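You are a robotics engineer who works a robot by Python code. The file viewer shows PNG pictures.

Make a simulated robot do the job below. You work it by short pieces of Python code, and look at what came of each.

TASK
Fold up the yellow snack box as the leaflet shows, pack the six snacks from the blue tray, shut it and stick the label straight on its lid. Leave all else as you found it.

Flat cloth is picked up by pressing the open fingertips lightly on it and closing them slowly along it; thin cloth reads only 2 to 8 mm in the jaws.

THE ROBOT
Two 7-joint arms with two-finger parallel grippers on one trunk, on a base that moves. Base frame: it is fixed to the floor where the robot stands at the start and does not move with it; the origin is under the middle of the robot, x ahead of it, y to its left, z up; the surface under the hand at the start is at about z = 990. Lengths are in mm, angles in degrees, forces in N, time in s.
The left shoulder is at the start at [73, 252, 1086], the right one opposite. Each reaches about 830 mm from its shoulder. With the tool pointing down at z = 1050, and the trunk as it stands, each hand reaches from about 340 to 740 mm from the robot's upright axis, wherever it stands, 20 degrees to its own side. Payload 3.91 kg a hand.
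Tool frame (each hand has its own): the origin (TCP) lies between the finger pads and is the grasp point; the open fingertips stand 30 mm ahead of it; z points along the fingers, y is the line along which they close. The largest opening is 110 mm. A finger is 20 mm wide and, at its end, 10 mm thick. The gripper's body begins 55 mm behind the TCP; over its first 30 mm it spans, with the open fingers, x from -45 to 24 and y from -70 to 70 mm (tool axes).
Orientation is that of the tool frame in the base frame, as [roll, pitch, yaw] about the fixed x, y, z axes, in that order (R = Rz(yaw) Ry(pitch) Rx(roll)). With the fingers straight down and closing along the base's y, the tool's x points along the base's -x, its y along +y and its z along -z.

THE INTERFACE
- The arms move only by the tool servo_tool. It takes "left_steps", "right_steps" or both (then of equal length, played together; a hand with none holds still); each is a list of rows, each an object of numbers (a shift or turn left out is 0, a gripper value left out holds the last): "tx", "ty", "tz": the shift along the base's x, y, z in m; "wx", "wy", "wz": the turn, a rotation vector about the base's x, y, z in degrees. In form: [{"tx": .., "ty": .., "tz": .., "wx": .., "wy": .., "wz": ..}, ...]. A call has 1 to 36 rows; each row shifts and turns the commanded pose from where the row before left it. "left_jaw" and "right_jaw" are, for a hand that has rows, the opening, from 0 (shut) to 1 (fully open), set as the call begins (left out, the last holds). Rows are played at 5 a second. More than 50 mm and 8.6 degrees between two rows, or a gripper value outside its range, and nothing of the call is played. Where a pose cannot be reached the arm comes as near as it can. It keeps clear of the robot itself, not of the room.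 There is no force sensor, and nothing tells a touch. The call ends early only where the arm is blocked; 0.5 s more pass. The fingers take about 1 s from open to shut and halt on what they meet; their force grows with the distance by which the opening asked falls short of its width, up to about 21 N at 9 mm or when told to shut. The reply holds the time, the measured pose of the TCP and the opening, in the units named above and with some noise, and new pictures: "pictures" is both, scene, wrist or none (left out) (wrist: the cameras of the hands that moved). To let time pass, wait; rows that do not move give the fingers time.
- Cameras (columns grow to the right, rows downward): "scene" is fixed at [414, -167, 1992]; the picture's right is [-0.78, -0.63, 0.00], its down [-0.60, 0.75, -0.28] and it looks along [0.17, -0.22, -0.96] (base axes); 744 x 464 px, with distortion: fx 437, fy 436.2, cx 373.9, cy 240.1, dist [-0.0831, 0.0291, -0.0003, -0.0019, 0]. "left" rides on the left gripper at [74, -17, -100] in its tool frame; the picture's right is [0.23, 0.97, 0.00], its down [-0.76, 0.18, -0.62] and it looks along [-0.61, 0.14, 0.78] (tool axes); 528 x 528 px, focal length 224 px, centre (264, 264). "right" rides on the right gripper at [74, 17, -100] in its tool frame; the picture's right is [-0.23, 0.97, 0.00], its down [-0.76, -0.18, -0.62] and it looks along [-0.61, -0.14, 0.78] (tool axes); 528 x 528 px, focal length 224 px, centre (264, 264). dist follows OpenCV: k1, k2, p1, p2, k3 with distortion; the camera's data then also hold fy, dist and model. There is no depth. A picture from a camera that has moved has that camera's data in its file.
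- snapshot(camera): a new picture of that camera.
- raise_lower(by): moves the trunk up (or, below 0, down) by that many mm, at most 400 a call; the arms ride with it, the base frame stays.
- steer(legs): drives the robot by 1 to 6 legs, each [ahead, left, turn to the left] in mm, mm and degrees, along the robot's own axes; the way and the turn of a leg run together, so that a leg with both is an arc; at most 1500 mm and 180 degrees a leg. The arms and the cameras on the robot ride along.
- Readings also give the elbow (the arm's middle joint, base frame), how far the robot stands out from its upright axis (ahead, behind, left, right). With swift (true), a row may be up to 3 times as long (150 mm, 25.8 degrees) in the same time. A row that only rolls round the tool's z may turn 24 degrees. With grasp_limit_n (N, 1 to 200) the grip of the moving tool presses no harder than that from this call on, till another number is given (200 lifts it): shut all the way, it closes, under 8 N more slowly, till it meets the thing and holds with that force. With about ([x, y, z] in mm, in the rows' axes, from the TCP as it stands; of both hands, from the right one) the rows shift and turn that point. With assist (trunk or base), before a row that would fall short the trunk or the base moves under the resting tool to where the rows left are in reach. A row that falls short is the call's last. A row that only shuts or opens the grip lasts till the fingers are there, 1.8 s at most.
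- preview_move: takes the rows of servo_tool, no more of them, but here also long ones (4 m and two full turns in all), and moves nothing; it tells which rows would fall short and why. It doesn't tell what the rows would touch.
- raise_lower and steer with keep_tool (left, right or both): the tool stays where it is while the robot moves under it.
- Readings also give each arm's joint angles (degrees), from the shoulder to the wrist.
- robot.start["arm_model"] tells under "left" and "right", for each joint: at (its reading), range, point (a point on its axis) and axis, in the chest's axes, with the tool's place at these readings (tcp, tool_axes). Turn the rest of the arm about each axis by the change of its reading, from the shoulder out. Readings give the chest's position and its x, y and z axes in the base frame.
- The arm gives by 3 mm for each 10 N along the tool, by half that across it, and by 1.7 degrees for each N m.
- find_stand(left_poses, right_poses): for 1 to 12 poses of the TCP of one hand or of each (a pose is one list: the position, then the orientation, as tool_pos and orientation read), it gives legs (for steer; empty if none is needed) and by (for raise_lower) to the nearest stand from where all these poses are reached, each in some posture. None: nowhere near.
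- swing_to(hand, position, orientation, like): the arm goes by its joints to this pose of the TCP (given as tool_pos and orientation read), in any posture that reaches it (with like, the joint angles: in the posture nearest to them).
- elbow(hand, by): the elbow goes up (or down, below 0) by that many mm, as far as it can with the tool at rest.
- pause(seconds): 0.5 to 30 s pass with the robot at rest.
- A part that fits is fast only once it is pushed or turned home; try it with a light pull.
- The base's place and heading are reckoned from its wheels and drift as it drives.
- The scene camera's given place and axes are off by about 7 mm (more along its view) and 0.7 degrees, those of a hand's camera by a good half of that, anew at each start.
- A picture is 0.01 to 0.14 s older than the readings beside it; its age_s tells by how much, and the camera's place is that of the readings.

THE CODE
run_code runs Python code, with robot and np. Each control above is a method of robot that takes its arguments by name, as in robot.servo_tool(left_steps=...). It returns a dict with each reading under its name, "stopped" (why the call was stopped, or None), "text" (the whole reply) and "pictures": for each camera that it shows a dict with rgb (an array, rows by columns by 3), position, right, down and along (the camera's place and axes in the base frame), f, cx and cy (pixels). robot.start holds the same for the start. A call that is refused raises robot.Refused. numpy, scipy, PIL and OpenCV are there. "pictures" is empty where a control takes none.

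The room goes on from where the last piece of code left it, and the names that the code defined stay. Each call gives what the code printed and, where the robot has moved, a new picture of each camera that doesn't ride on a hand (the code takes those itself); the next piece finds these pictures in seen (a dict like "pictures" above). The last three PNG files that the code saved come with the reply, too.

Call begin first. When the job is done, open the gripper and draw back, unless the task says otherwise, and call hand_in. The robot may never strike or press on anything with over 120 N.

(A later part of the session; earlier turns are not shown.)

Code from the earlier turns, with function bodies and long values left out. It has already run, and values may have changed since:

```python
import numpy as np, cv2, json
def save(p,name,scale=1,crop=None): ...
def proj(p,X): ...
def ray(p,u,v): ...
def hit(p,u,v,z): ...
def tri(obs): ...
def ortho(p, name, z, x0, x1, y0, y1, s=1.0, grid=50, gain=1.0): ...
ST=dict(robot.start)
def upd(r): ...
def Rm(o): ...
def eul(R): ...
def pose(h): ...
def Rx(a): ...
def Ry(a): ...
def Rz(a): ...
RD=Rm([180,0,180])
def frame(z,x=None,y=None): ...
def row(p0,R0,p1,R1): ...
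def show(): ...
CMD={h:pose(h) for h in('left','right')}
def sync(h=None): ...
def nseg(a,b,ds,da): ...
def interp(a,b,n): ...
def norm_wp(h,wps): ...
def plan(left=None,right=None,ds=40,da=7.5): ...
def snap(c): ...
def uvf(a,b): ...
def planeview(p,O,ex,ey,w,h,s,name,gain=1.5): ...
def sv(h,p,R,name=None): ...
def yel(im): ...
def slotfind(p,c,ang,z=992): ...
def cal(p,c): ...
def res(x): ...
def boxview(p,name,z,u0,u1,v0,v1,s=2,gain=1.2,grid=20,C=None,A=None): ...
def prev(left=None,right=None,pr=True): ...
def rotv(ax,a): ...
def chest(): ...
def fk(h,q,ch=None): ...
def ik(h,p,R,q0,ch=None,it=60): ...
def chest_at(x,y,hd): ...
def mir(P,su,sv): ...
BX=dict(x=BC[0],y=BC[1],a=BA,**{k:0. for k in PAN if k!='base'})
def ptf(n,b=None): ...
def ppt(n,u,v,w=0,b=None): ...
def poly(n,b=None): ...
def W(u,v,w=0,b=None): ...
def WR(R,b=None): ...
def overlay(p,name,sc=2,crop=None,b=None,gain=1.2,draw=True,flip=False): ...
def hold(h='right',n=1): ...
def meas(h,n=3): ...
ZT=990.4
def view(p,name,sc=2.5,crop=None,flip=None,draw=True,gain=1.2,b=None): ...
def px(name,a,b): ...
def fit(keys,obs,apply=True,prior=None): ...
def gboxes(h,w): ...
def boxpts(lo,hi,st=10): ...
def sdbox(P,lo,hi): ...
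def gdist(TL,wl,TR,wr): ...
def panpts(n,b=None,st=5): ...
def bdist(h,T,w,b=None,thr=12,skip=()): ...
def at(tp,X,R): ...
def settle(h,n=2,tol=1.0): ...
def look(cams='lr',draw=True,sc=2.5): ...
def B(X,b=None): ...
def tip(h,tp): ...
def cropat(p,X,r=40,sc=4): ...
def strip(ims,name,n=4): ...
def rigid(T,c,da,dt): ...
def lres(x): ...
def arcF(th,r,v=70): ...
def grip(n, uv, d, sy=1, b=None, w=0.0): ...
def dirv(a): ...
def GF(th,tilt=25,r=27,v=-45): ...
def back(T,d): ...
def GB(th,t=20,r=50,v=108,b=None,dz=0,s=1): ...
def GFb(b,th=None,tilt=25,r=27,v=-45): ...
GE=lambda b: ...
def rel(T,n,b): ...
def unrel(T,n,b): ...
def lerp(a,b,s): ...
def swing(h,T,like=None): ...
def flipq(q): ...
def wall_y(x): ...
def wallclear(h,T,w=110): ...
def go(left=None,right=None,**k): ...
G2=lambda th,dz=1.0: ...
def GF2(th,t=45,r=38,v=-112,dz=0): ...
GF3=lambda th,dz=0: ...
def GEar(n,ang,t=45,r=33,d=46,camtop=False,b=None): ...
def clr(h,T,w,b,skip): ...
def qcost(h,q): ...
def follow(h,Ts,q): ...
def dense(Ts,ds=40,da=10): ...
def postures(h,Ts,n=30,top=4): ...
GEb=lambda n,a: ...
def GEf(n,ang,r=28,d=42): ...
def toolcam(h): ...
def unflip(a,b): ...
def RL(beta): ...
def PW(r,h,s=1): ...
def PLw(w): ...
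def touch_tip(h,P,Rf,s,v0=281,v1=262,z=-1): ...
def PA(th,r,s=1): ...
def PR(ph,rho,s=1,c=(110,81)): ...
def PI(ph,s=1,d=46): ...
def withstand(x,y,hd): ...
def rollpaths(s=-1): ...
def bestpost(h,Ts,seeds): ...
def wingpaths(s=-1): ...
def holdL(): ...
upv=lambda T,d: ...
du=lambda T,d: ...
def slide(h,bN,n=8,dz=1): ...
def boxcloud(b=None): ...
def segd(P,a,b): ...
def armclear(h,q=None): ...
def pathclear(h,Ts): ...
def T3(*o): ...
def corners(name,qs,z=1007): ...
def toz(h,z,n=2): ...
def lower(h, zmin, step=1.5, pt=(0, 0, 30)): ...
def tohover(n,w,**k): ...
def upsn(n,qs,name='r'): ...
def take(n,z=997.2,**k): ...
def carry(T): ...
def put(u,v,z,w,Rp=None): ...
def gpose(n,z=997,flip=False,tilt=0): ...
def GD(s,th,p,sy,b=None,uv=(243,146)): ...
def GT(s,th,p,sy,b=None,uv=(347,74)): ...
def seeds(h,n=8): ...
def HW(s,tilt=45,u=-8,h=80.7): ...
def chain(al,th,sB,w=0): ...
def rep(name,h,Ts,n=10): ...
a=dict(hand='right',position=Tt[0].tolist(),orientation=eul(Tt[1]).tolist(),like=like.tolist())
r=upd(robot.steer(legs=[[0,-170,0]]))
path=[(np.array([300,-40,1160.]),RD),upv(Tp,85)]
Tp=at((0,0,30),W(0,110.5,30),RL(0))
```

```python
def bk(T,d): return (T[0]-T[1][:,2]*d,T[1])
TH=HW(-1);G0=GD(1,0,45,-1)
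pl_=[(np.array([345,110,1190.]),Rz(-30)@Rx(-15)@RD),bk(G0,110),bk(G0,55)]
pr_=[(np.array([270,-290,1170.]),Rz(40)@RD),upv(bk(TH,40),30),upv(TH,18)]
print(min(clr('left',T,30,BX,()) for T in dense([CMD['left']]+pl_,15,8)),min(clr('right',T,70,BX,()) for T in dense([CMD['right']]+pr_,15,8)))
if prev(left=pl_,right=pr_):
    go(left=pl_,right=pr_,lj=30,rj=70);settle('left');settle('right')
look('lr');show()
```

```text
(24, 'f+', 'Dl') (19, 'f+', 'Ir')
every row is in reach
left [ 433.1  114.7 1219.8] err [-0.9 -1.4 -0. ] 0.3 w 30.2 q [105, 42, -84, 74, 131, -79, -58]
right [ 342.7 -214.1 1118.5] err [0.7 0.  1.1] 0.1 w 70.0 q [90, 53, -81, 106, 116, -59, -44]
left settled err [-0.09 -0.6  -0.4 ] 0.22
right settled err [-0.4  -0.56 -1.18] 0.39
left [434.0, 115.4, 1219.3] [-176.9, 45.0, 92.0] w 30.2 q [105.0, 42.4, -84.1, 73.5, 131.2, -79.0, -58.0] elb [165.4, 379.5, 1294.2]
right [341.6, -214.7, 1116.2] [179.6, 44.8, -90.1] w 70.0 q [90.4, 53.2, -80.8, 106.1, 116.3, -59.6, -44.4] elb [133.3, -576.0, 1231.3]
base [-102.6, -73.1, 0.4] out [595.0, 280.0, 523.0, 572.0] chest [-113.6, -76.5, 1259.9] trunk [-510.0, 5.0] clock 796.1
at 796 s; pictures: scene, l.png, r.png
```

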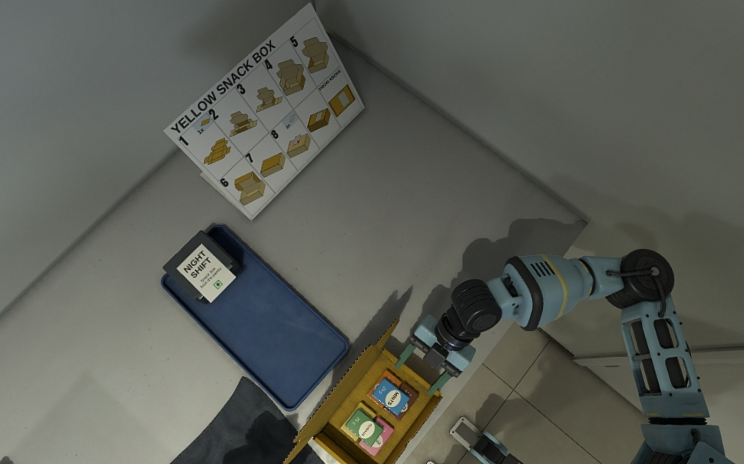

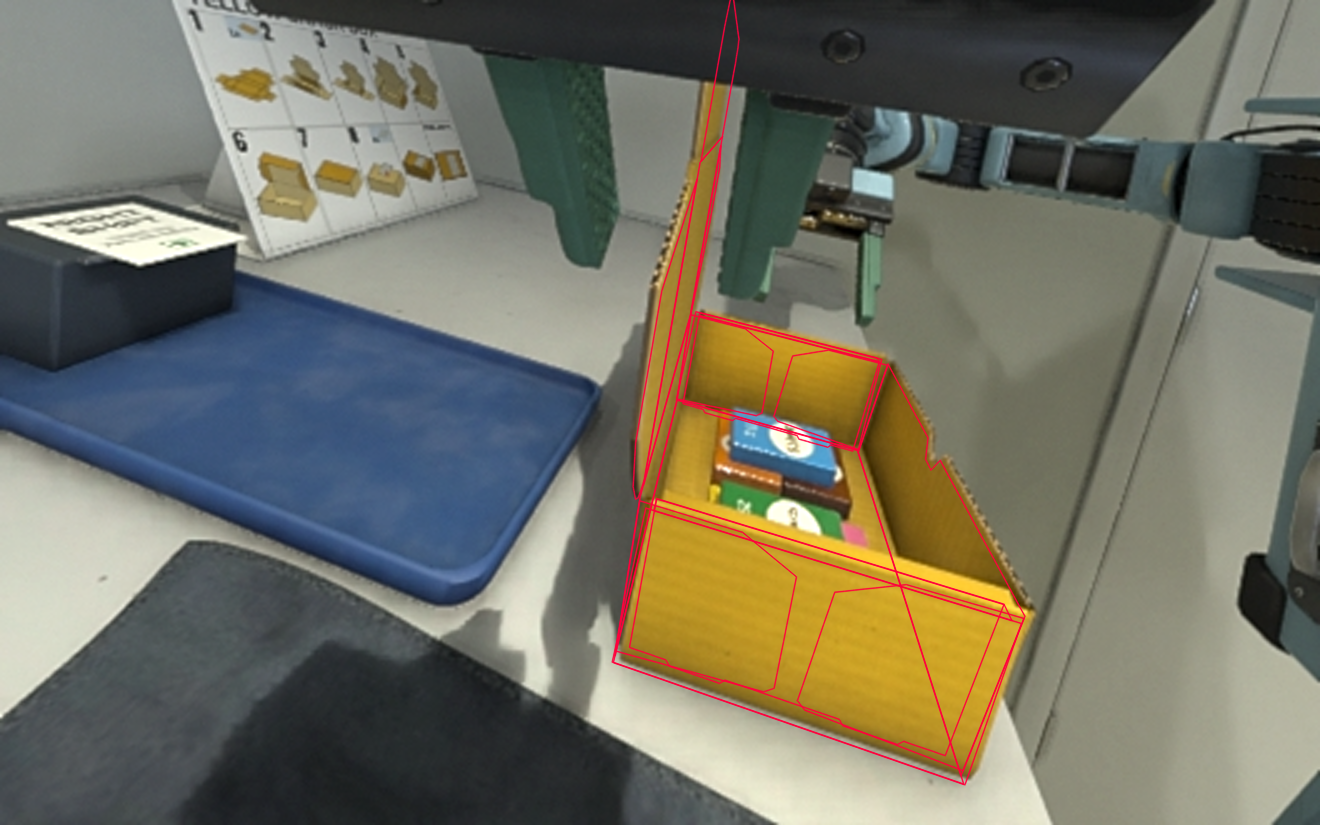

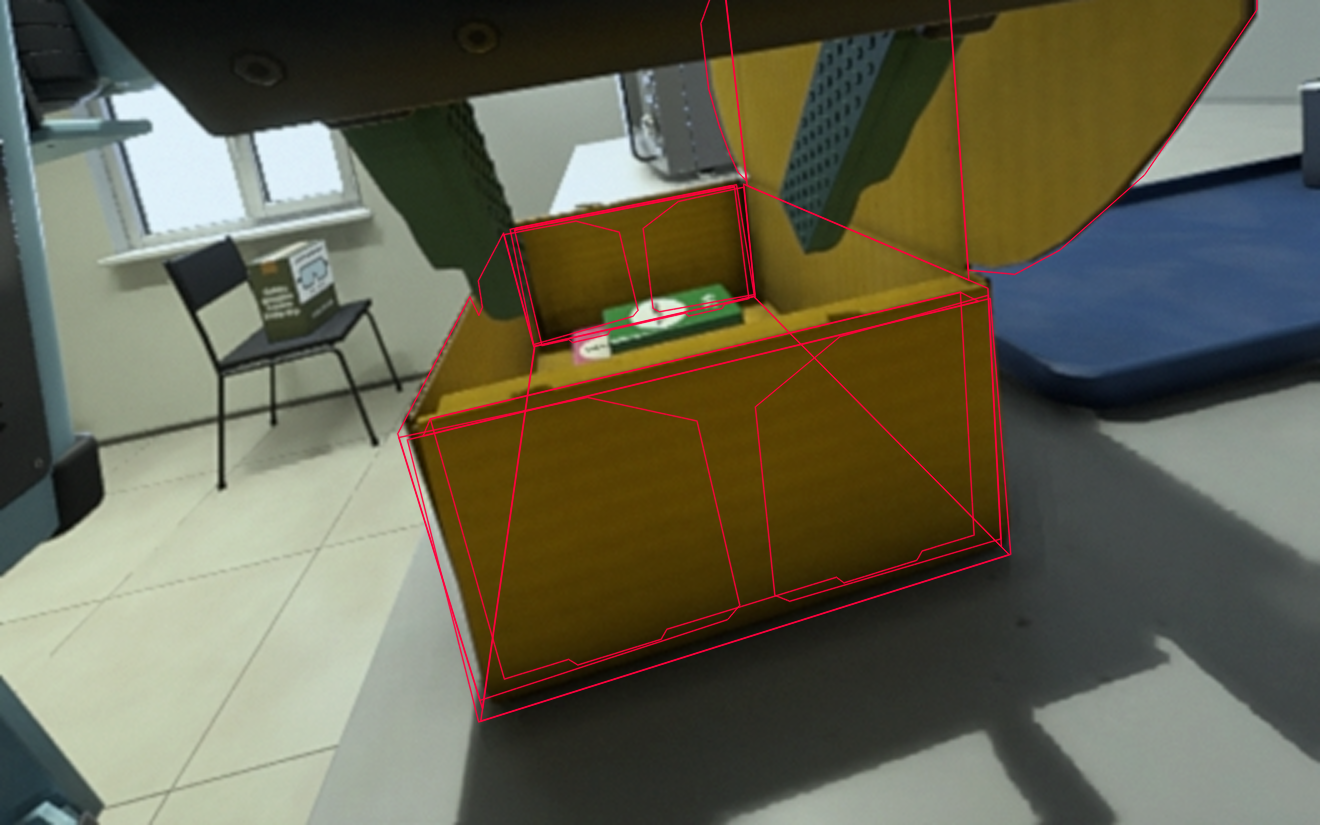

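```python
bL=dict(BX)
fit(['x','y','dz'],[('r','Or',(-74.5,-113,-1.3),(484,703)),('r','Or',(74.5,-113,-1.3),(1004,543)),('r','Or',(-74.5,-191,-1.3),(409,425)),('r','Or',(74.5,-191,-1.3),(988,285)),('r','Ol',(74.5,191,1.3),(742,179)),('r','Il',(-69,198,1.3),(514,224))])
bR=dict(BX);TH=HW(-1,h=80.7+BX['dz']);BX.update(bL)
go(right=[upv(TH,8)],ds=10);settle('right',1)
for d in(3,0,-2,-4,-6):
    go(right=[upv(TH,d)],ds=4,quiet=True);print(d,B(tip('right',(10,0,30))))
fit(['x','y','lid'],[('l','Dl',(267,172,0),(654,285)),('l','Dl',(292,102.5,0),(693,165)),('l','Ol',(-74.5,113,-1.3),(976,773)),('l','Ol',(74.5,113,-1.3),(619,655)),('l','Ol',(-74.5,191,-1.3),(1030,617))],apply=False)
G0=GD(1,0,45,-1);G0=(G0[0]+[1.5,0,0],G0[1])
go(left=[G0],ds=12);settle('left',1)
look('lr')
```

```text
{'x': 350.7, 'y': -87.5, 'dz': 2.9} res [1.1, -0.8, -1.1, 0.6, -0.7, 0.5, 0.8, -0.5, 2.8, -0.3, -2.0, 0.4]
right [ 341.  -212.3 1110.7] err [-1.7 -0.6  0.4] 0.3 w 70.0 q [90, 53, -81, 106, 116, -59, -45]
right settled err [ 0.32 -0.44 -0.9 ] 0.38
3 [  -6.07 -106.91   87.34]
0 [  -7.27 -108.01   83.64]
-2 [  -6.82 -108.26   82.07]
-4 [  -5.42 -107.31   81.79]
-6 [  -5.4  -107.16   81.57]
{'x': 344.4, 'y': -96.1, 'lid': -3.1} res [-1.1, 0.3, 1.9, -4.5, 1.3, -0.8, -3.3, -0.3, 0.5, 0.3]
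left [ 433.    75.7 1179.5] err [-1.1 -1.5 -1.4] 0.3 w 30.2 q [102, 40, -86, 77, 130, -72, -57]
left settled err [0.33 0.79 0.76] 0.27
at 802 s; pictures: scene, l.png, r.png
```

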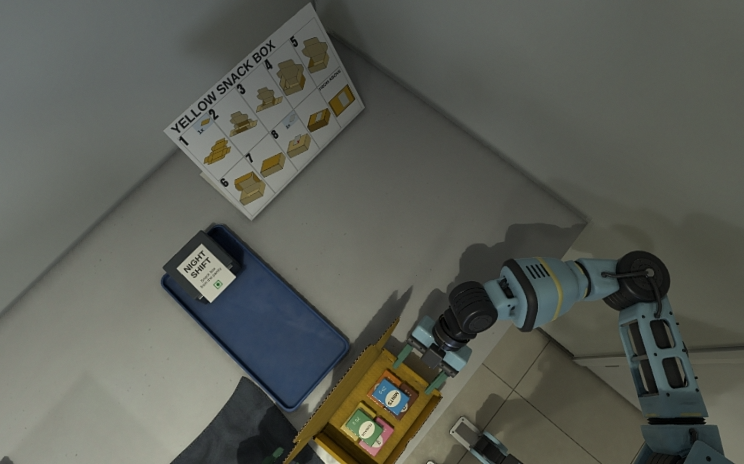

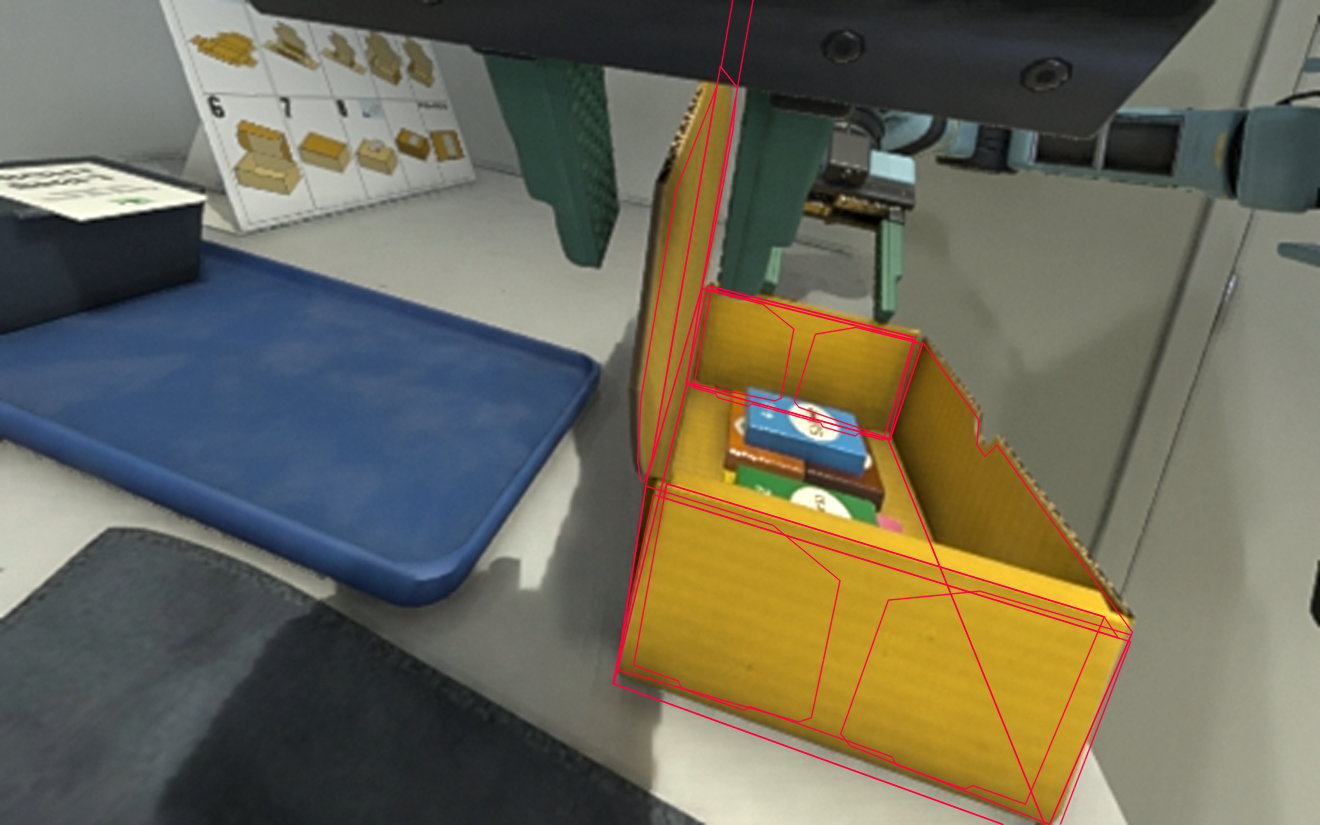

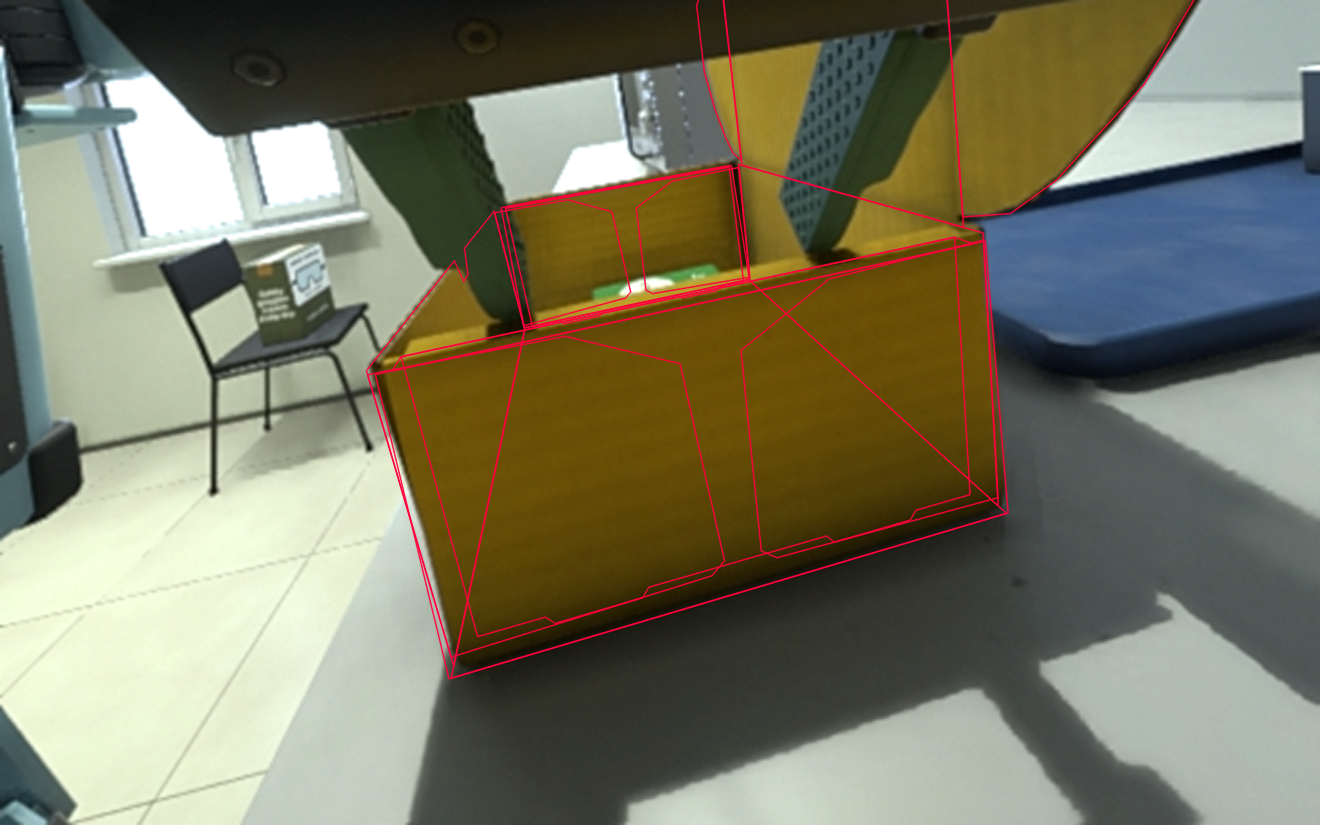

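```python
fit(['x','y','dz','lid'],[('l','Dl',(267,172,0),(659,182)),('l','Ol',(-74.5,113,-1.3),(1051,822)),('l','Ol',(74.5,113,-1.3),(619,672)),('l','Ol',(-74.5,191,-1.3),(1135,624)),('l','Ol',(74.5,191,-1.3),(646,487)),('l','Or',(-74.5,-191,1.3),(920,334)),('l','Or',(74.5,-191,1.3),(708,285))])
G0=GD(1,0,45,-1);print(G0[0]-CMD['left'][0])
go(left=[G0],ds=8);go(lj=0,grasp_limit_n=200);hold('left',2);print(ST['left_width'])
path=[GD(1,th,45,-1) for th in np.arange(7,71,7)]
if prev(left=[GD(1,th,45,-1) for th in np.arange(10,131,10)]):
    go(left=path,da=4,ds=15);BX['Dl']=70
look('lr')
```

```text
{'x': 348.5, 'y': -95.4, 'dz': 0.8, 'lid': -2.3} res [-0.1, 0.9, 0.4, -1.4, -0.5, 0.1, 3.8, -1.5, -6.0, 0.5, 1.9, -0.0, -0.9, 0.8]
[ 3.07 -5.44  0.4 ]
left [ 437.3   73.6 1182.6] err [0.2 1.8 1.3] 0.3 w 30.2 q [102, 38, -86, 74, 131, -74, -56]
left [ 437.2   73.1 1182.8] err [0.1 1.3 1.5] 0.4 w 2.6 q [102, 38, -86, 74, 131, -74, -56]
2.4
every row is in reach
left [ 378.1   32.2 1188.9] err [1.5 3.  2.1] 1.0 w 2.4 q [125, 38, -107, 119, 71, -60, 70]
at 809 s; pictures: scene, l.png, r.png
```

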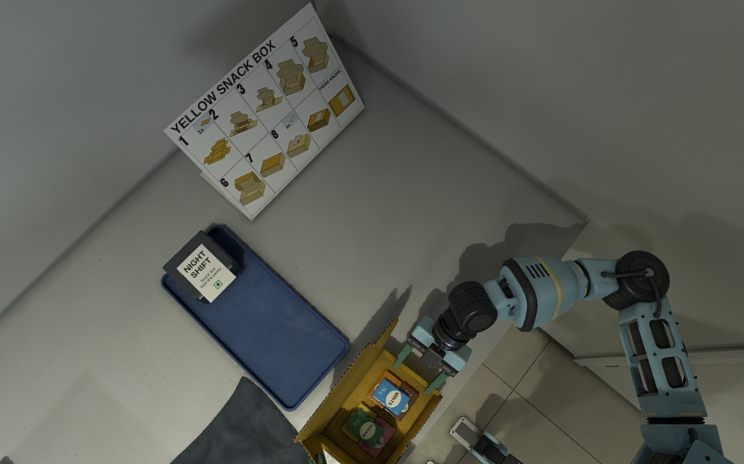

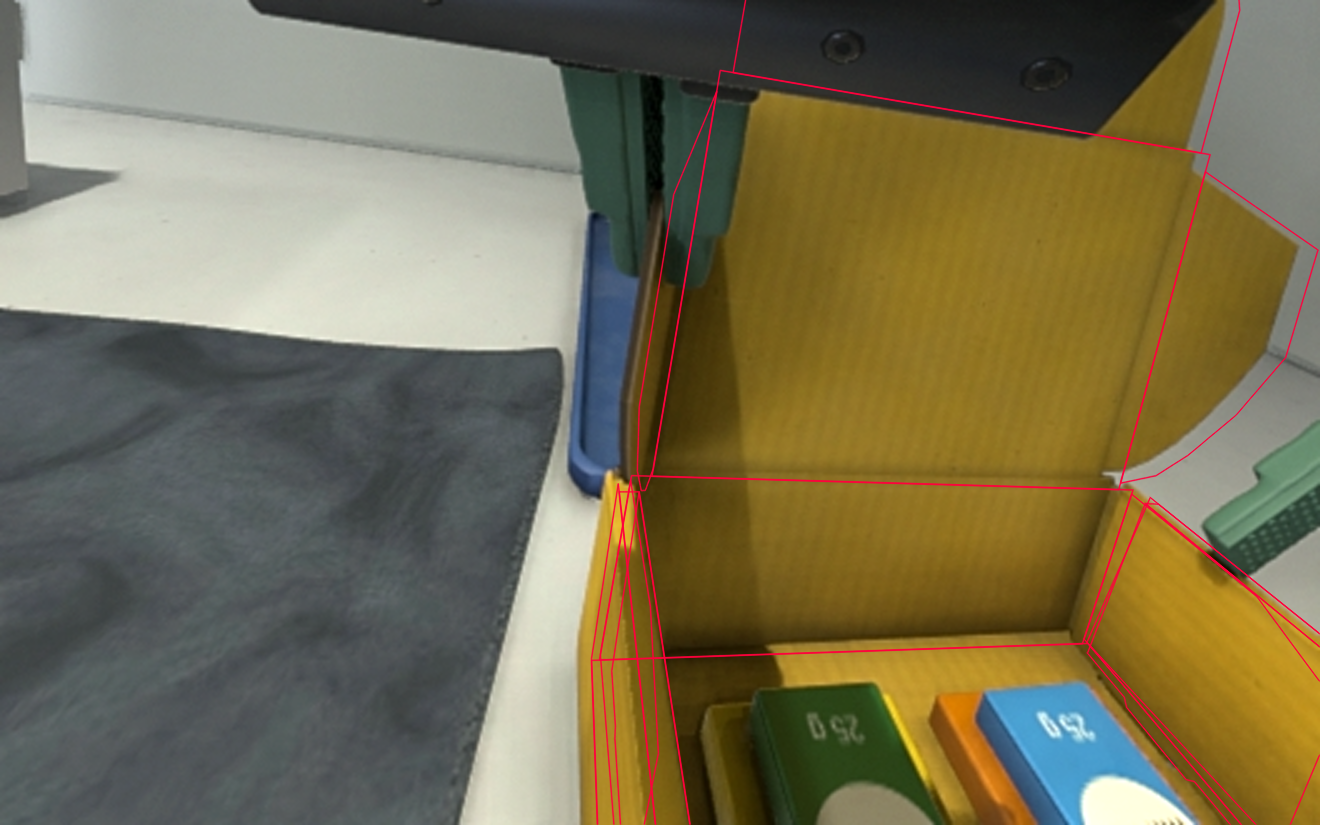

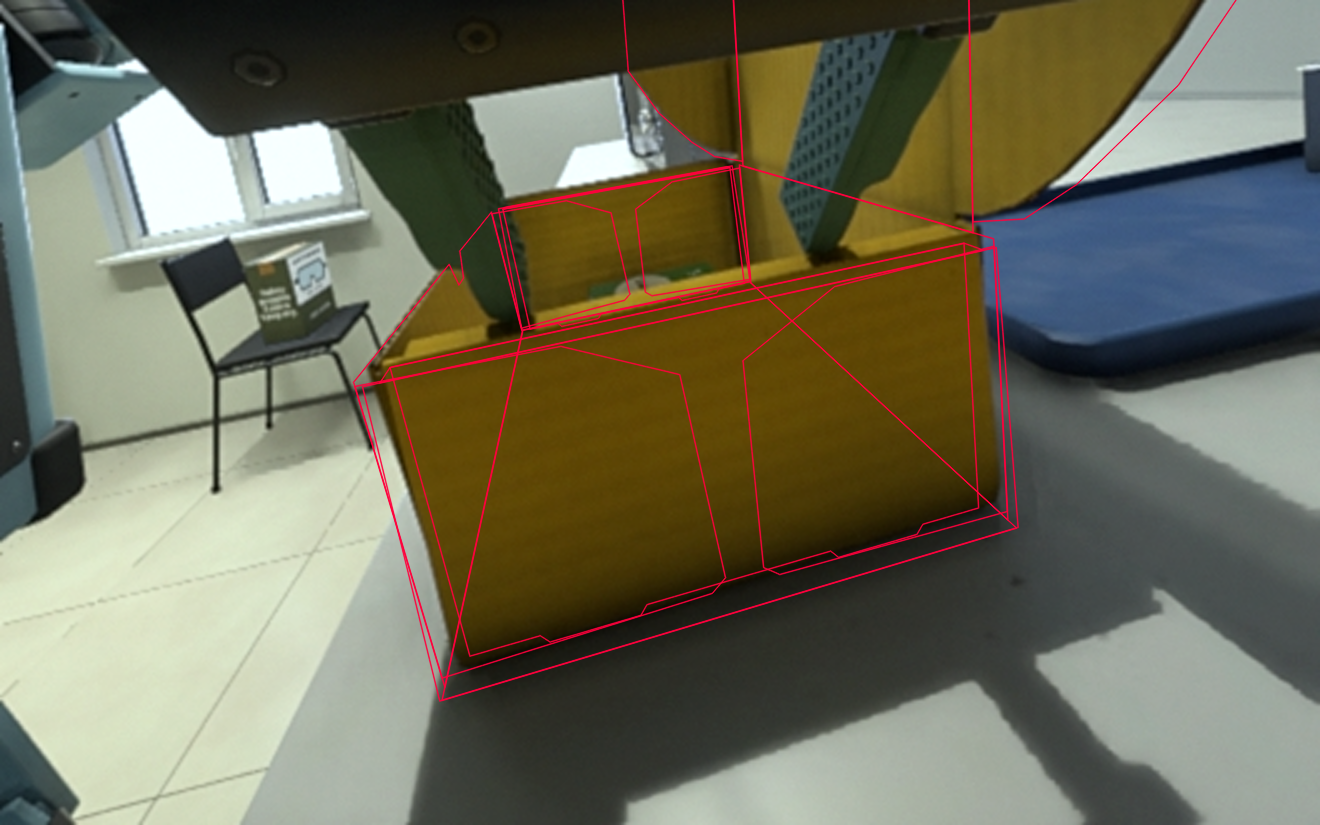

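```python
BX.update(y=-90.7)
relD=rel(G0,'Dl',dict(BX,Dl=0));UD=lambda th:unrel(relD,'Dl',dict(BX,Dl=th))
go(left=[UD(th) for th in np.arange(76,131,6)],da=4,ds=15);BX['Dl']=130
p=cal(snap('left'),'left');view(p,'l1')
go(left=[UD(th) for th in np.arange(124,83,-6.5)],da=4,ds=15)
go(lj=22);hold('left',2);BX['Dl']=84
look('l')
```

```text
left [ 391.4  -26.1 1188.7] err [0.  0.7 3.2] 0.2 w 2.4 q [125, 4, -110, 90, 83, -97, 118]
left [ 377.    18.8 1187.8] err [-0.6  1.8  1. ] 0.3 w 2.3 q [126, 30, -108, 116, 70, -70, 87]
left [ 376.5   19.  1188.1] err [-1.1  2.   1.3] 0.3 w 22.1 q [126, 30, -108, 117, 70, -70, 87]
at 818 s; pictures: scene, l1.png, l.png
```

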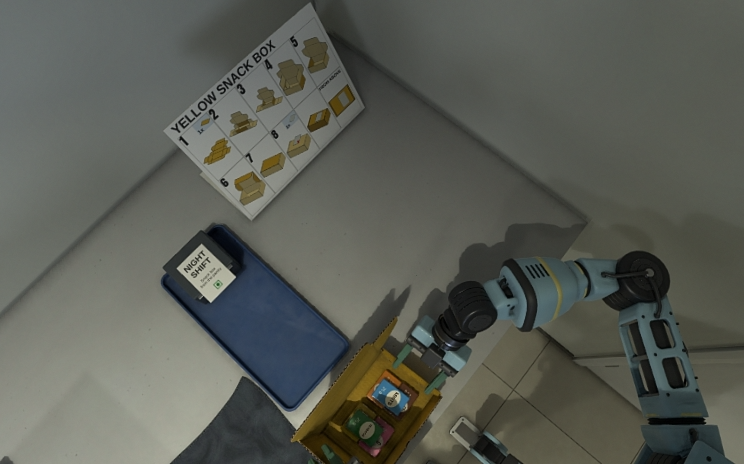

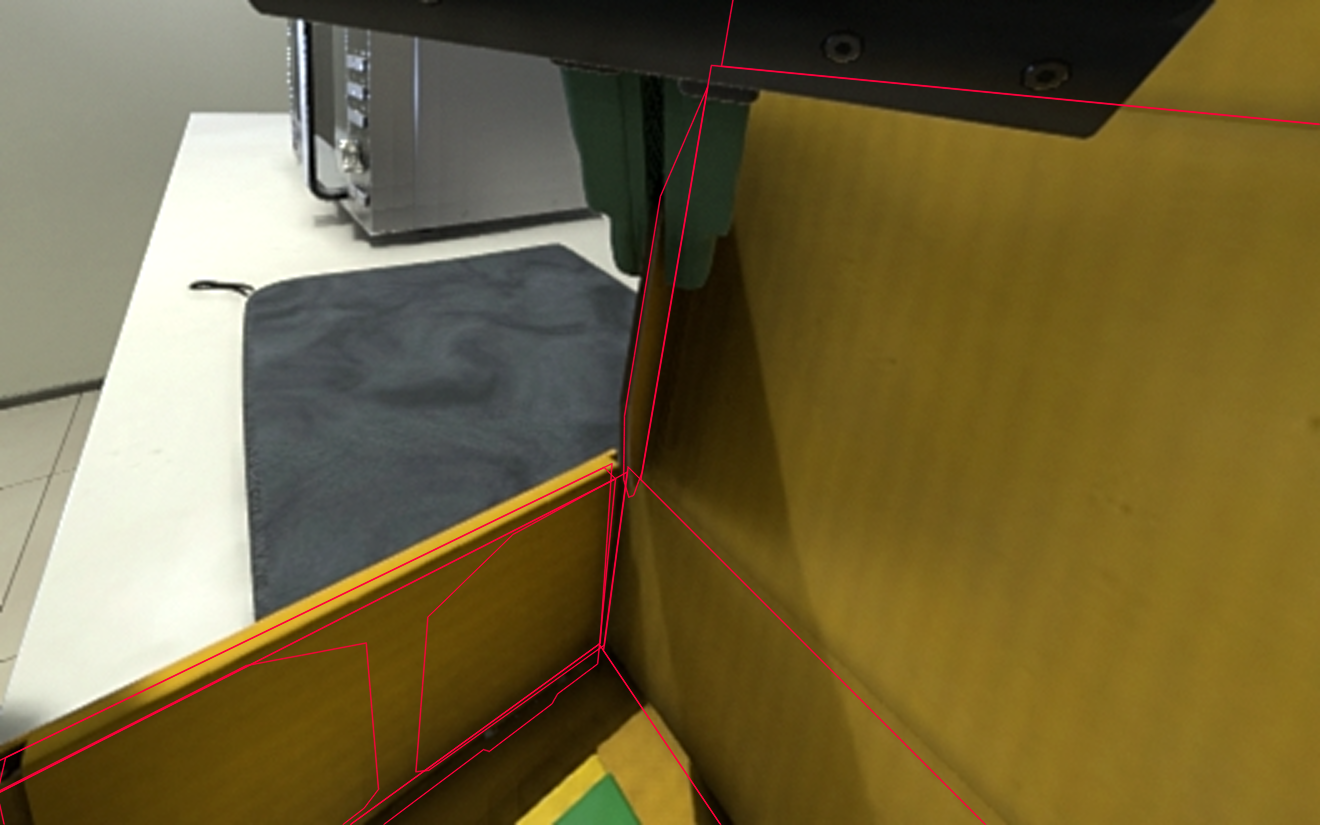

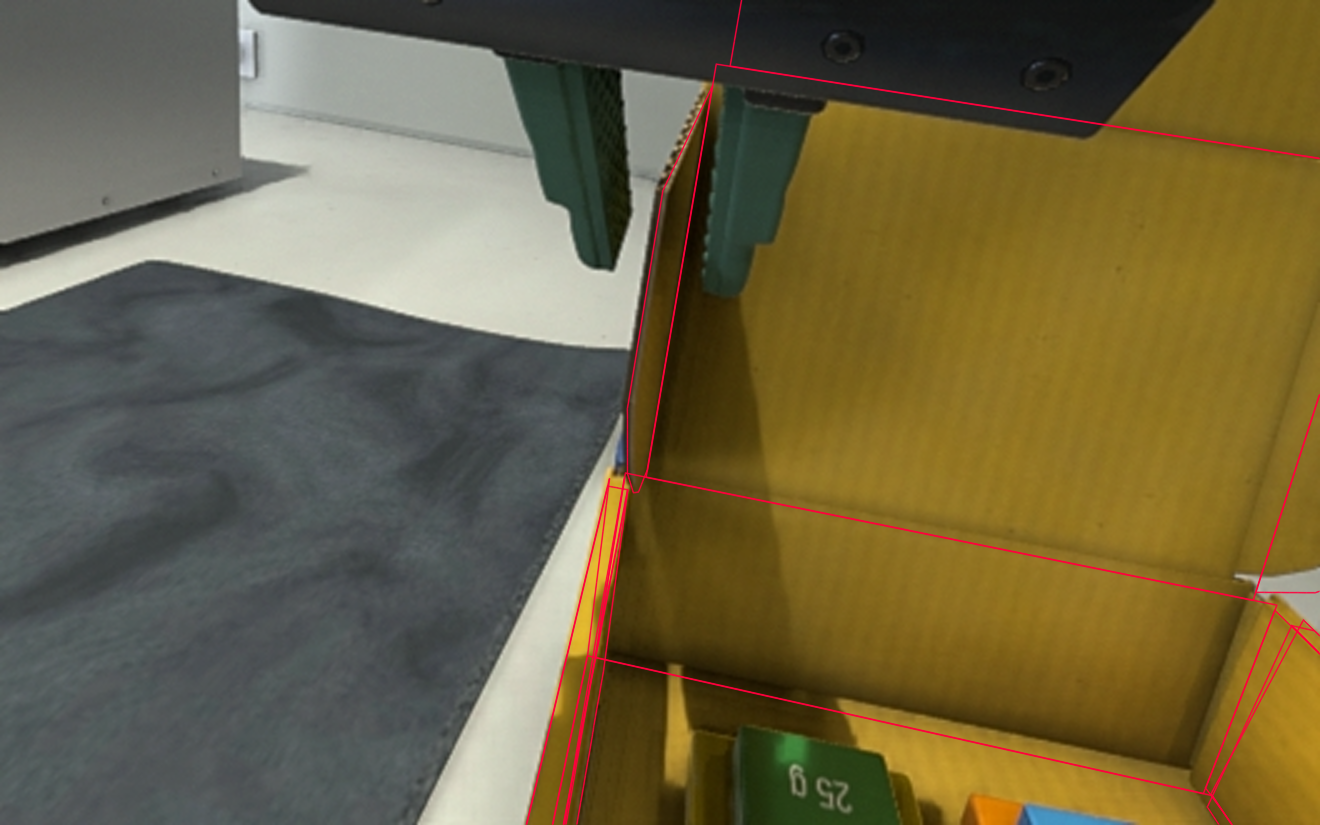

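```python
BX.update(y=-90,x=349.5,lid=-1)
THl=HW(1,tilt=50,u=-20,h=82);GR=GD(-1,0,45,1)
print(bdist('left',THl,64,thr=20))
sync('left');sync('right')
go(left=[bk(CMD['left'],55)],right=[upv(CMD['right'],15)],ds=20,quiet=True)
pl_=[(np.array([290,90,1210.]),Rz(-20)@Ry(-25)@RD),upv(bk(THl,45),20),upv(THl,12)]
pr_=[upv(bk(CMD['right'],50),20),bk(GR,110),bk(GR,55)]
print(min(clr('left',T,64,BX,()) for T in dense([CMD['left']]+pl_,15,8)),min(clr('right',T,70,BX,()) for T in dense([CMD['right']]+pr_,15,8)))
if prev(left=pl_,right=pr_):
    go(left=pl_,right=pr_,lj=64,rj=30);settle('left');settle('right')
look('lr');show()
```

```text
[(1, 'f+', 'Sl'), (1, 'f-', 'Sl'), (2, 'f+', 'Il'), (2, 'f-', 'Il'), (3, 'f-', 'eFl'), (4, 'f+', 'Ol'), (4, 'f-', 'Ol'), (8, 'f+', 'eBl'), (12, 'F+', 'Dl'), (13, 'f+', 'Dl'), (16, 'f-', 'F')]
(5, 'f+', 'Dl') (6, 'f-', 'Dr')
every row is in reach
left [ 331.3   35.5 1112.3] err [ 1.8 -1.1  1. ] 0.2 w 63.6 q [98, 52, -93, 108, 124, -48, -48]
right [ 438. -296. 1217.] err [-0.3  0.1 -3.3] 0.6 w 30.1 q [100, 44, -75, 72, 126, -85, -57]
left settled err [-0.4   0.25 -0.14] 0.41
right settled err [ 0.14 -0.4  -0.03] 0.13
left [329.0, 36.8, 1111.3] [-179.9, 49.9, 89.6] w 63.6 q [97.3, 51.6, -92.6, 108.0, 123.7, -48.3, -49.1] elb [133.5, 419.0, 1249.7]
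right [438.4, -296.5, 1220.3] [174.5, 44.8, -94.0] w 30.1 q [100.3, 44.3, -75.1, 71.2, 126.7, -85.7, -56.8] elb [168.5, -537.3, 1270.8]
base [-102.5, -73.0, 0.4] out [597.0, 280.0, 562.0, 535.0] chest [-111.8, -75.1, 1259.3] trunk [-510.0, 5.0] clock 823.9
at 824 s; pictures: scene, l.png, r.png
```

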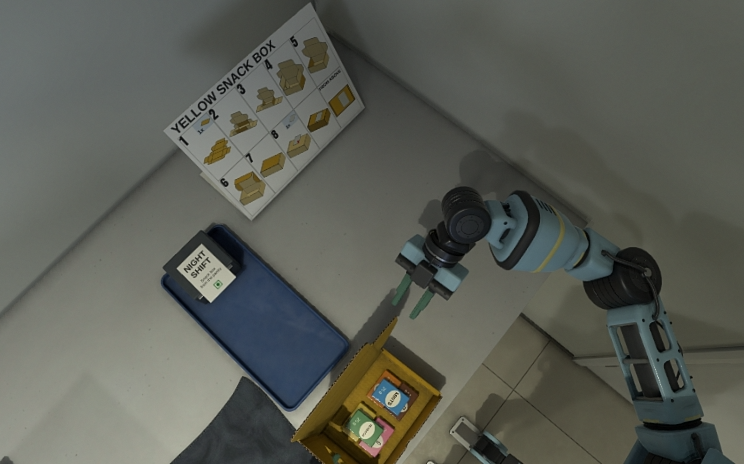

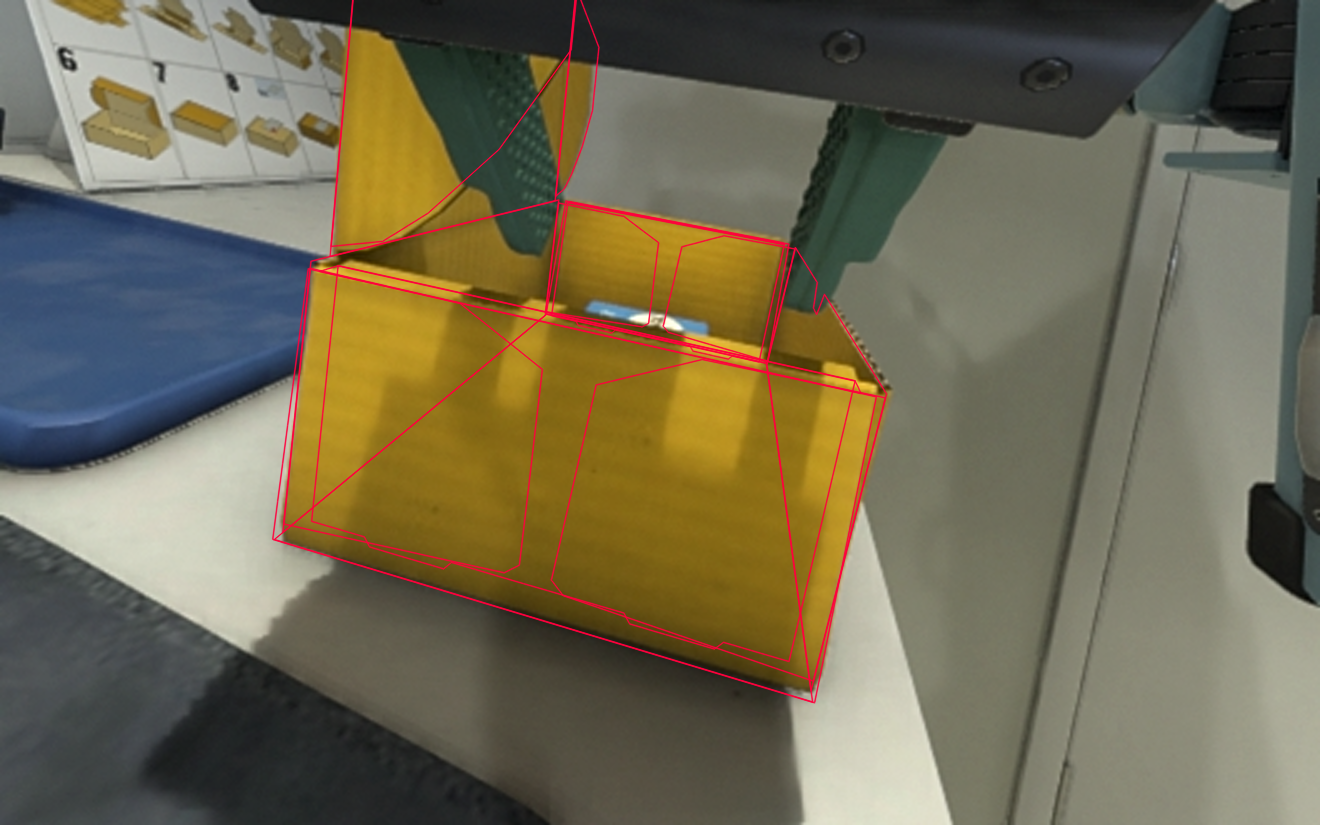

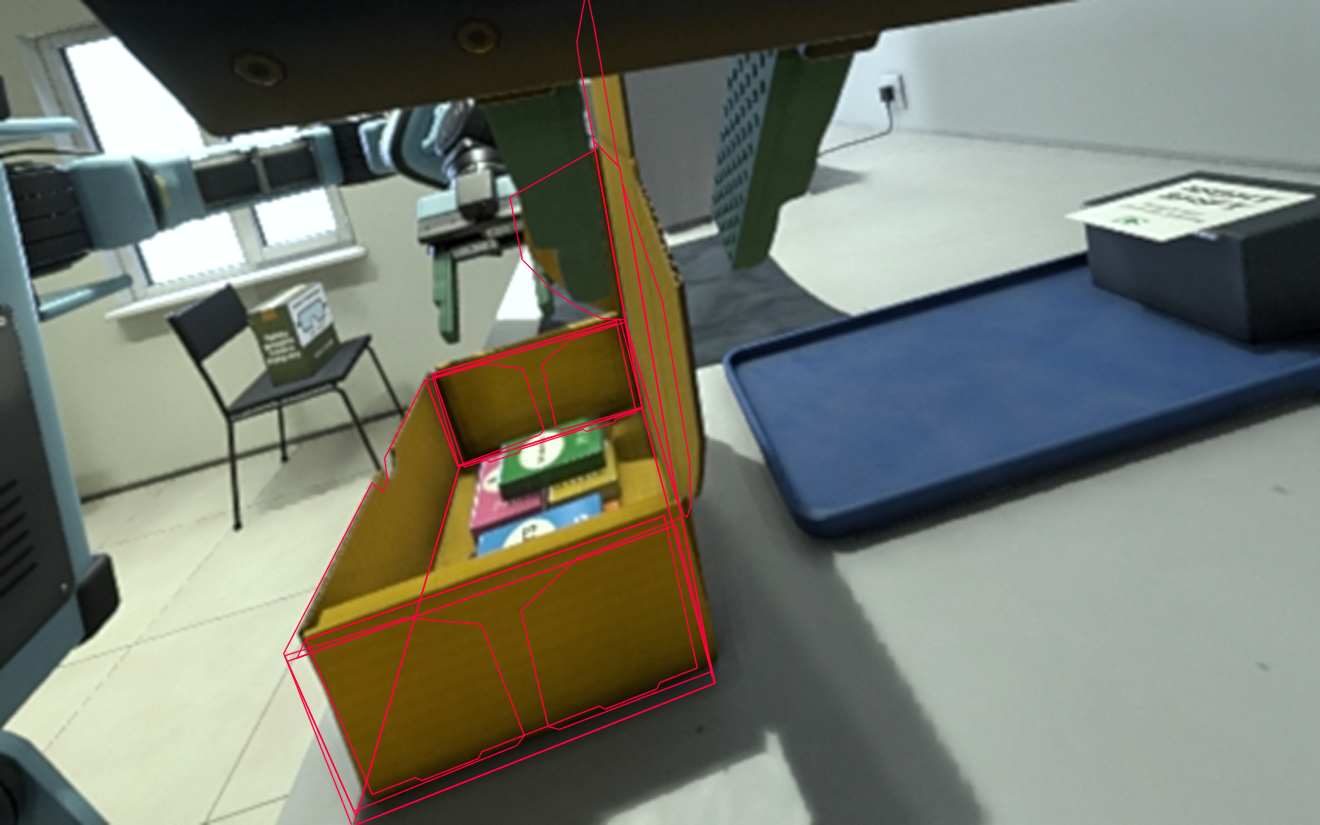

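```python
for d in(5,0,-2,-4):
    go(left=[upv(THl,d)],ds=4,quiet=True);print(d,B(tip('left',(10,0,30))))
BX.update(y=-87.5)
fit(['x','dz','lid'],[('r','Dr',(267,-172,0),(680,285)),('r','Dr',(292,-102.5,0),(634,160)),('r','Or',(-74.5,-113,-1.3),(365,803)),('r','Or',(74.5,-113,-1.3),(717,657)),('r','Or',(-74.5,-191,-1.3),(302,636)),('r','Ol',(-74.5,191,1.3),(433,371)),('r','Ol',(74.5,191,1.3),(618,314))])
GR=GD(-1,0,45,1)
go(right=[bk(GR,40),GR],ds=12);settle('right',1)
look('r')
```

```text
5 [-20.17 111.59  85.63]
0 [-20.16 110.65  81.86]
-2 [-20.19 110.7   81.68]
-4 [-20.16 110.55  81.51]
{'x': 354.8, 'dz': 7.0, 'lid': -1.8} res [0.5, 5.1, -0.5, -1.7, 0.6, -0.1, -1.9, -2.5, 1.0, -0.8, -1.6, 3.0, -2.2, 1.9]
right [ 443.1 -254.4 1187.9] err [0.7 0.3 0.3] 0.3 w 30.1 q [98, 41, -77, 72, 126, -80, -56]
right settled err [0.25 0.31 0.37] 0.31
at 828 s; pictures: scene, r.png
```

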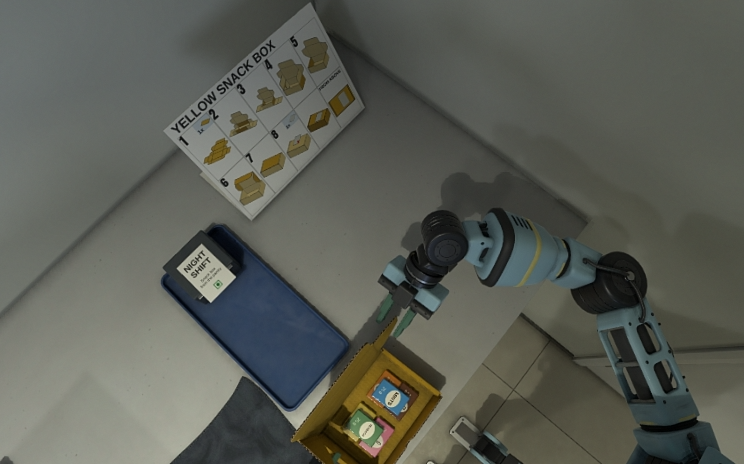

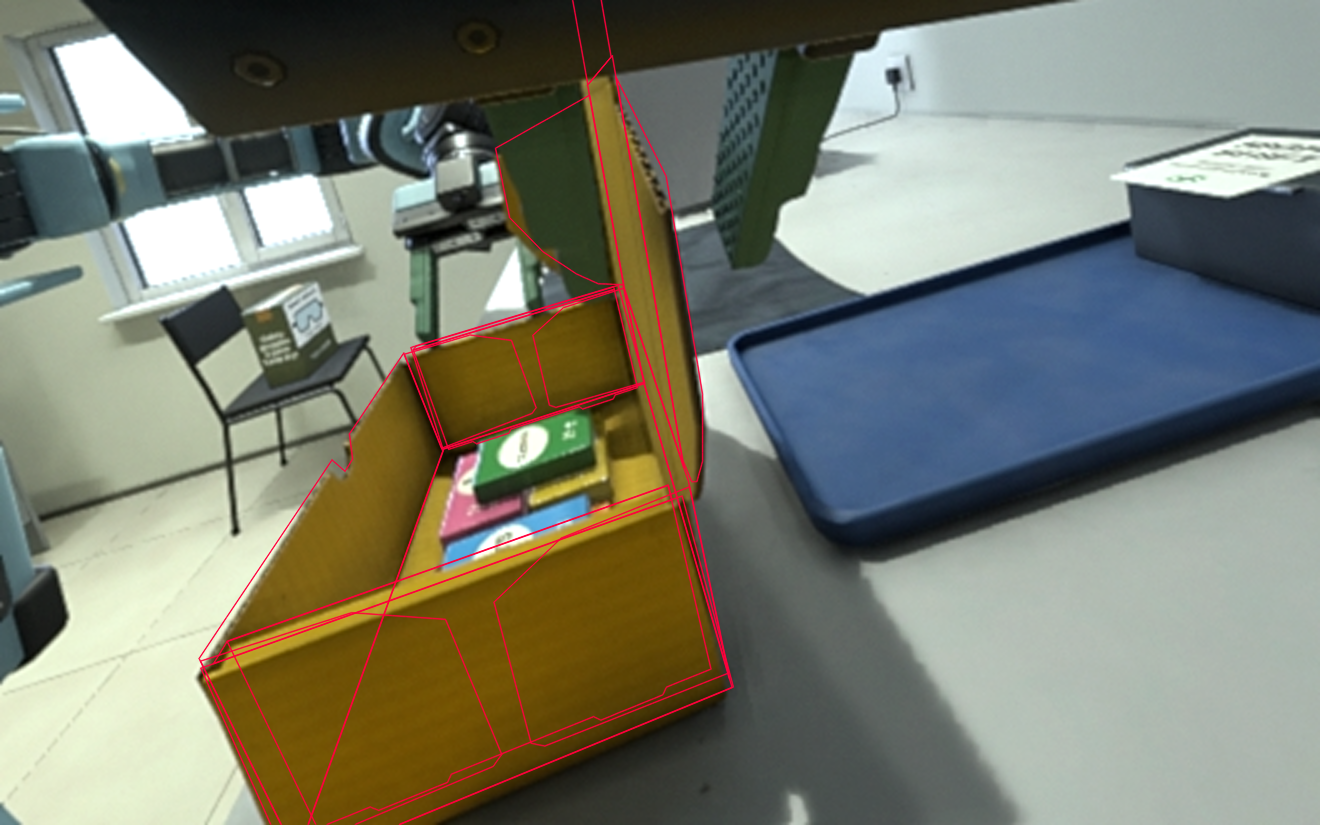

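```python
BX.update(dz=3,x=353.5,lid=-2.3)
GR=GD(-1,0,45,1);go(right=[GR],ds=6);go(rj=0,grasp_limit_n=200);hold('right',2);print(ST['right_width'])
if prev(right=[GD(-1,th,45,1) for th in np.arange(10,131,10)]):
    go(right=[GD(-1,th,45,1) for th in np.arange(7,71,7)],da=4,ds=15);BX['Dr']=70
look('r')
```

```text
right [ 440.5 -253.5 1183.6] err [-1.6  1.2  0.1] 0.4 w 30.1 q [97, 41, -77, 72, 126, -80, -55]
right [ 440.5 -253.2 1183.8] err [-1.6  1.5  0.3] 0.4 w 2.2 q [97, 41, -77, 72, 126, -80, -55]
2.0
every row is in reach
right [ 382.  -211.4 1190. ] err [0.4 0.7 0.9] 0.2 w 2.4 q [113, 46, -93, 120, 70, -68, 61]
at 835 s; pictures: scene, r.png
```

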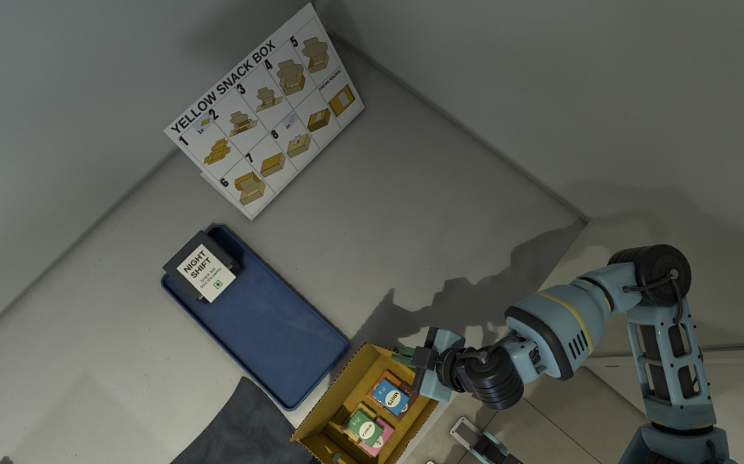

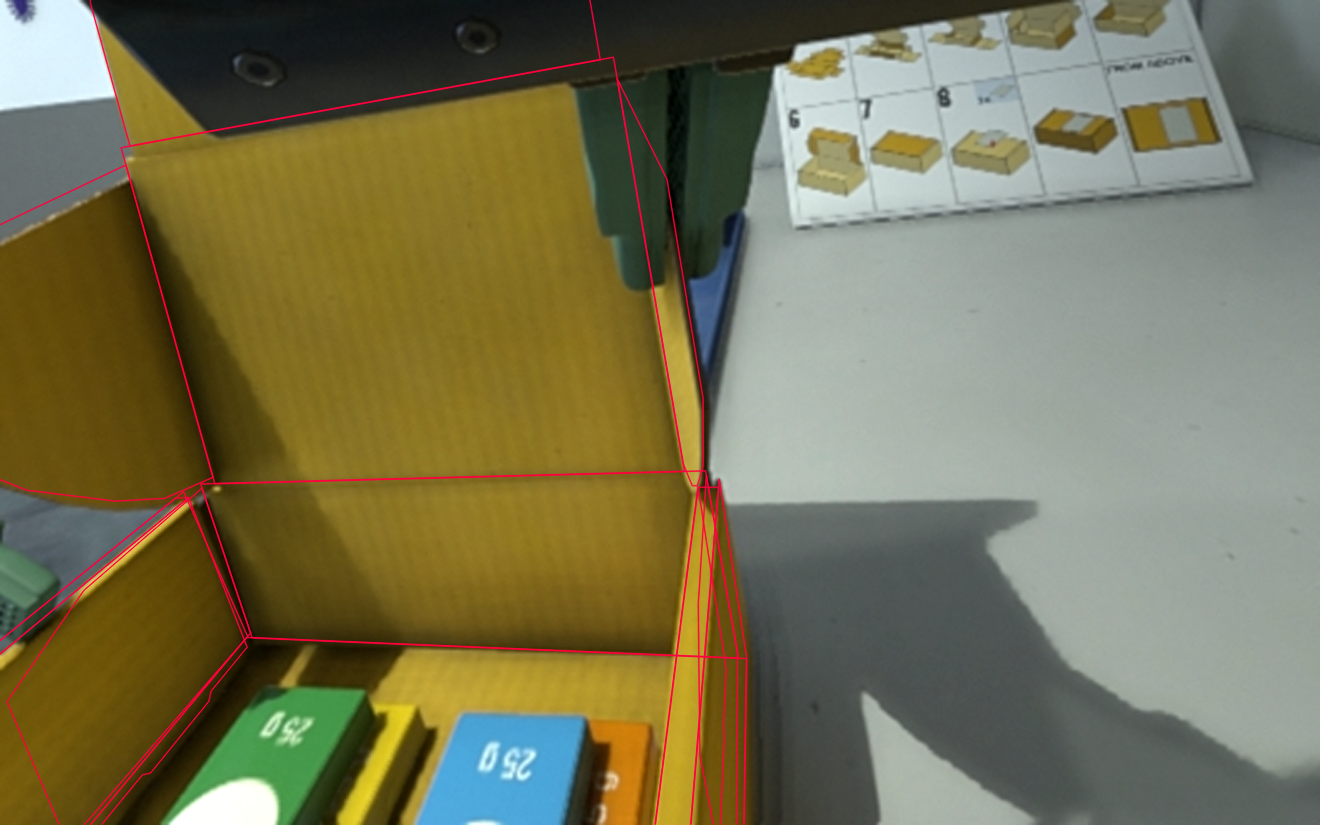

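```python
print(gdist(CMD['left'],64,GD(-1,130,45,1),10))
go(right=[GD(-1,th,45,1) for th in np.arange(76,131,6)],da=4,ds=15)
go(right=[GD(-1,th,45,1) for th in np.arange(124,83,-6.5)],da=4,ds=15)
go(rj=22);hold('right',2);BX['Dr']=84
p=cal(snap('right'),'right');view(p,'r1')
sync('right');go(right=[bk(CMD['right'],70)],ds=20)
look('r');show()
```

```text
(79.6, 'box', 'cam')
right [ 390.5 -150.4 1189. ] err [-2.3 -2.   0.9] 0.2 w 2.4 q [121, 10, -105, 94, 78, -102, 118]
right [ 377.7 -195.5 1191.3] err [-0.2  0.1  1.9] 0.3 w 2.2 q [121, 37, -102, 119, 68, -75, 83]
right [ 377.4 -195.7 1191.2] err [-0.5 -0.1  1.8] 0.1 w 22.0 q [122, 37, -102, 119, 68, -74, 83]
right [ 331.  -201.2 1242.8] err [-1.8 -1.1 -2.4] 0.3 w 22.0 q [128, 40, -97, 125, 76, -80, 83]
left [329.4, 37.7, 1098.7] [179.6, 50.3, 89.4] w 63.4 q [94.9, 51.6, -92.6, 107.5, 123.3, -47.2, -50.7] elb [132.4, 418.5, 1242.9]
right [331.0, -201.2, 1242.8] [179.2, 39.9, -175.2] w 22.0 q [127.7, 39.7, -96.9, 125.1, 76.2, -80.2, 83.4] elb [152.0, -515.2, 1389.4]
base [-102.6, -73.0, 0.4] out [488.0, 280.0, 562.0, 508.0] chest [-112.9, -76.9, 1260.4] trunk [-510.0, 5.0] clock 844.5
at 845 s; pictures: scene, r1.png, r.png
```

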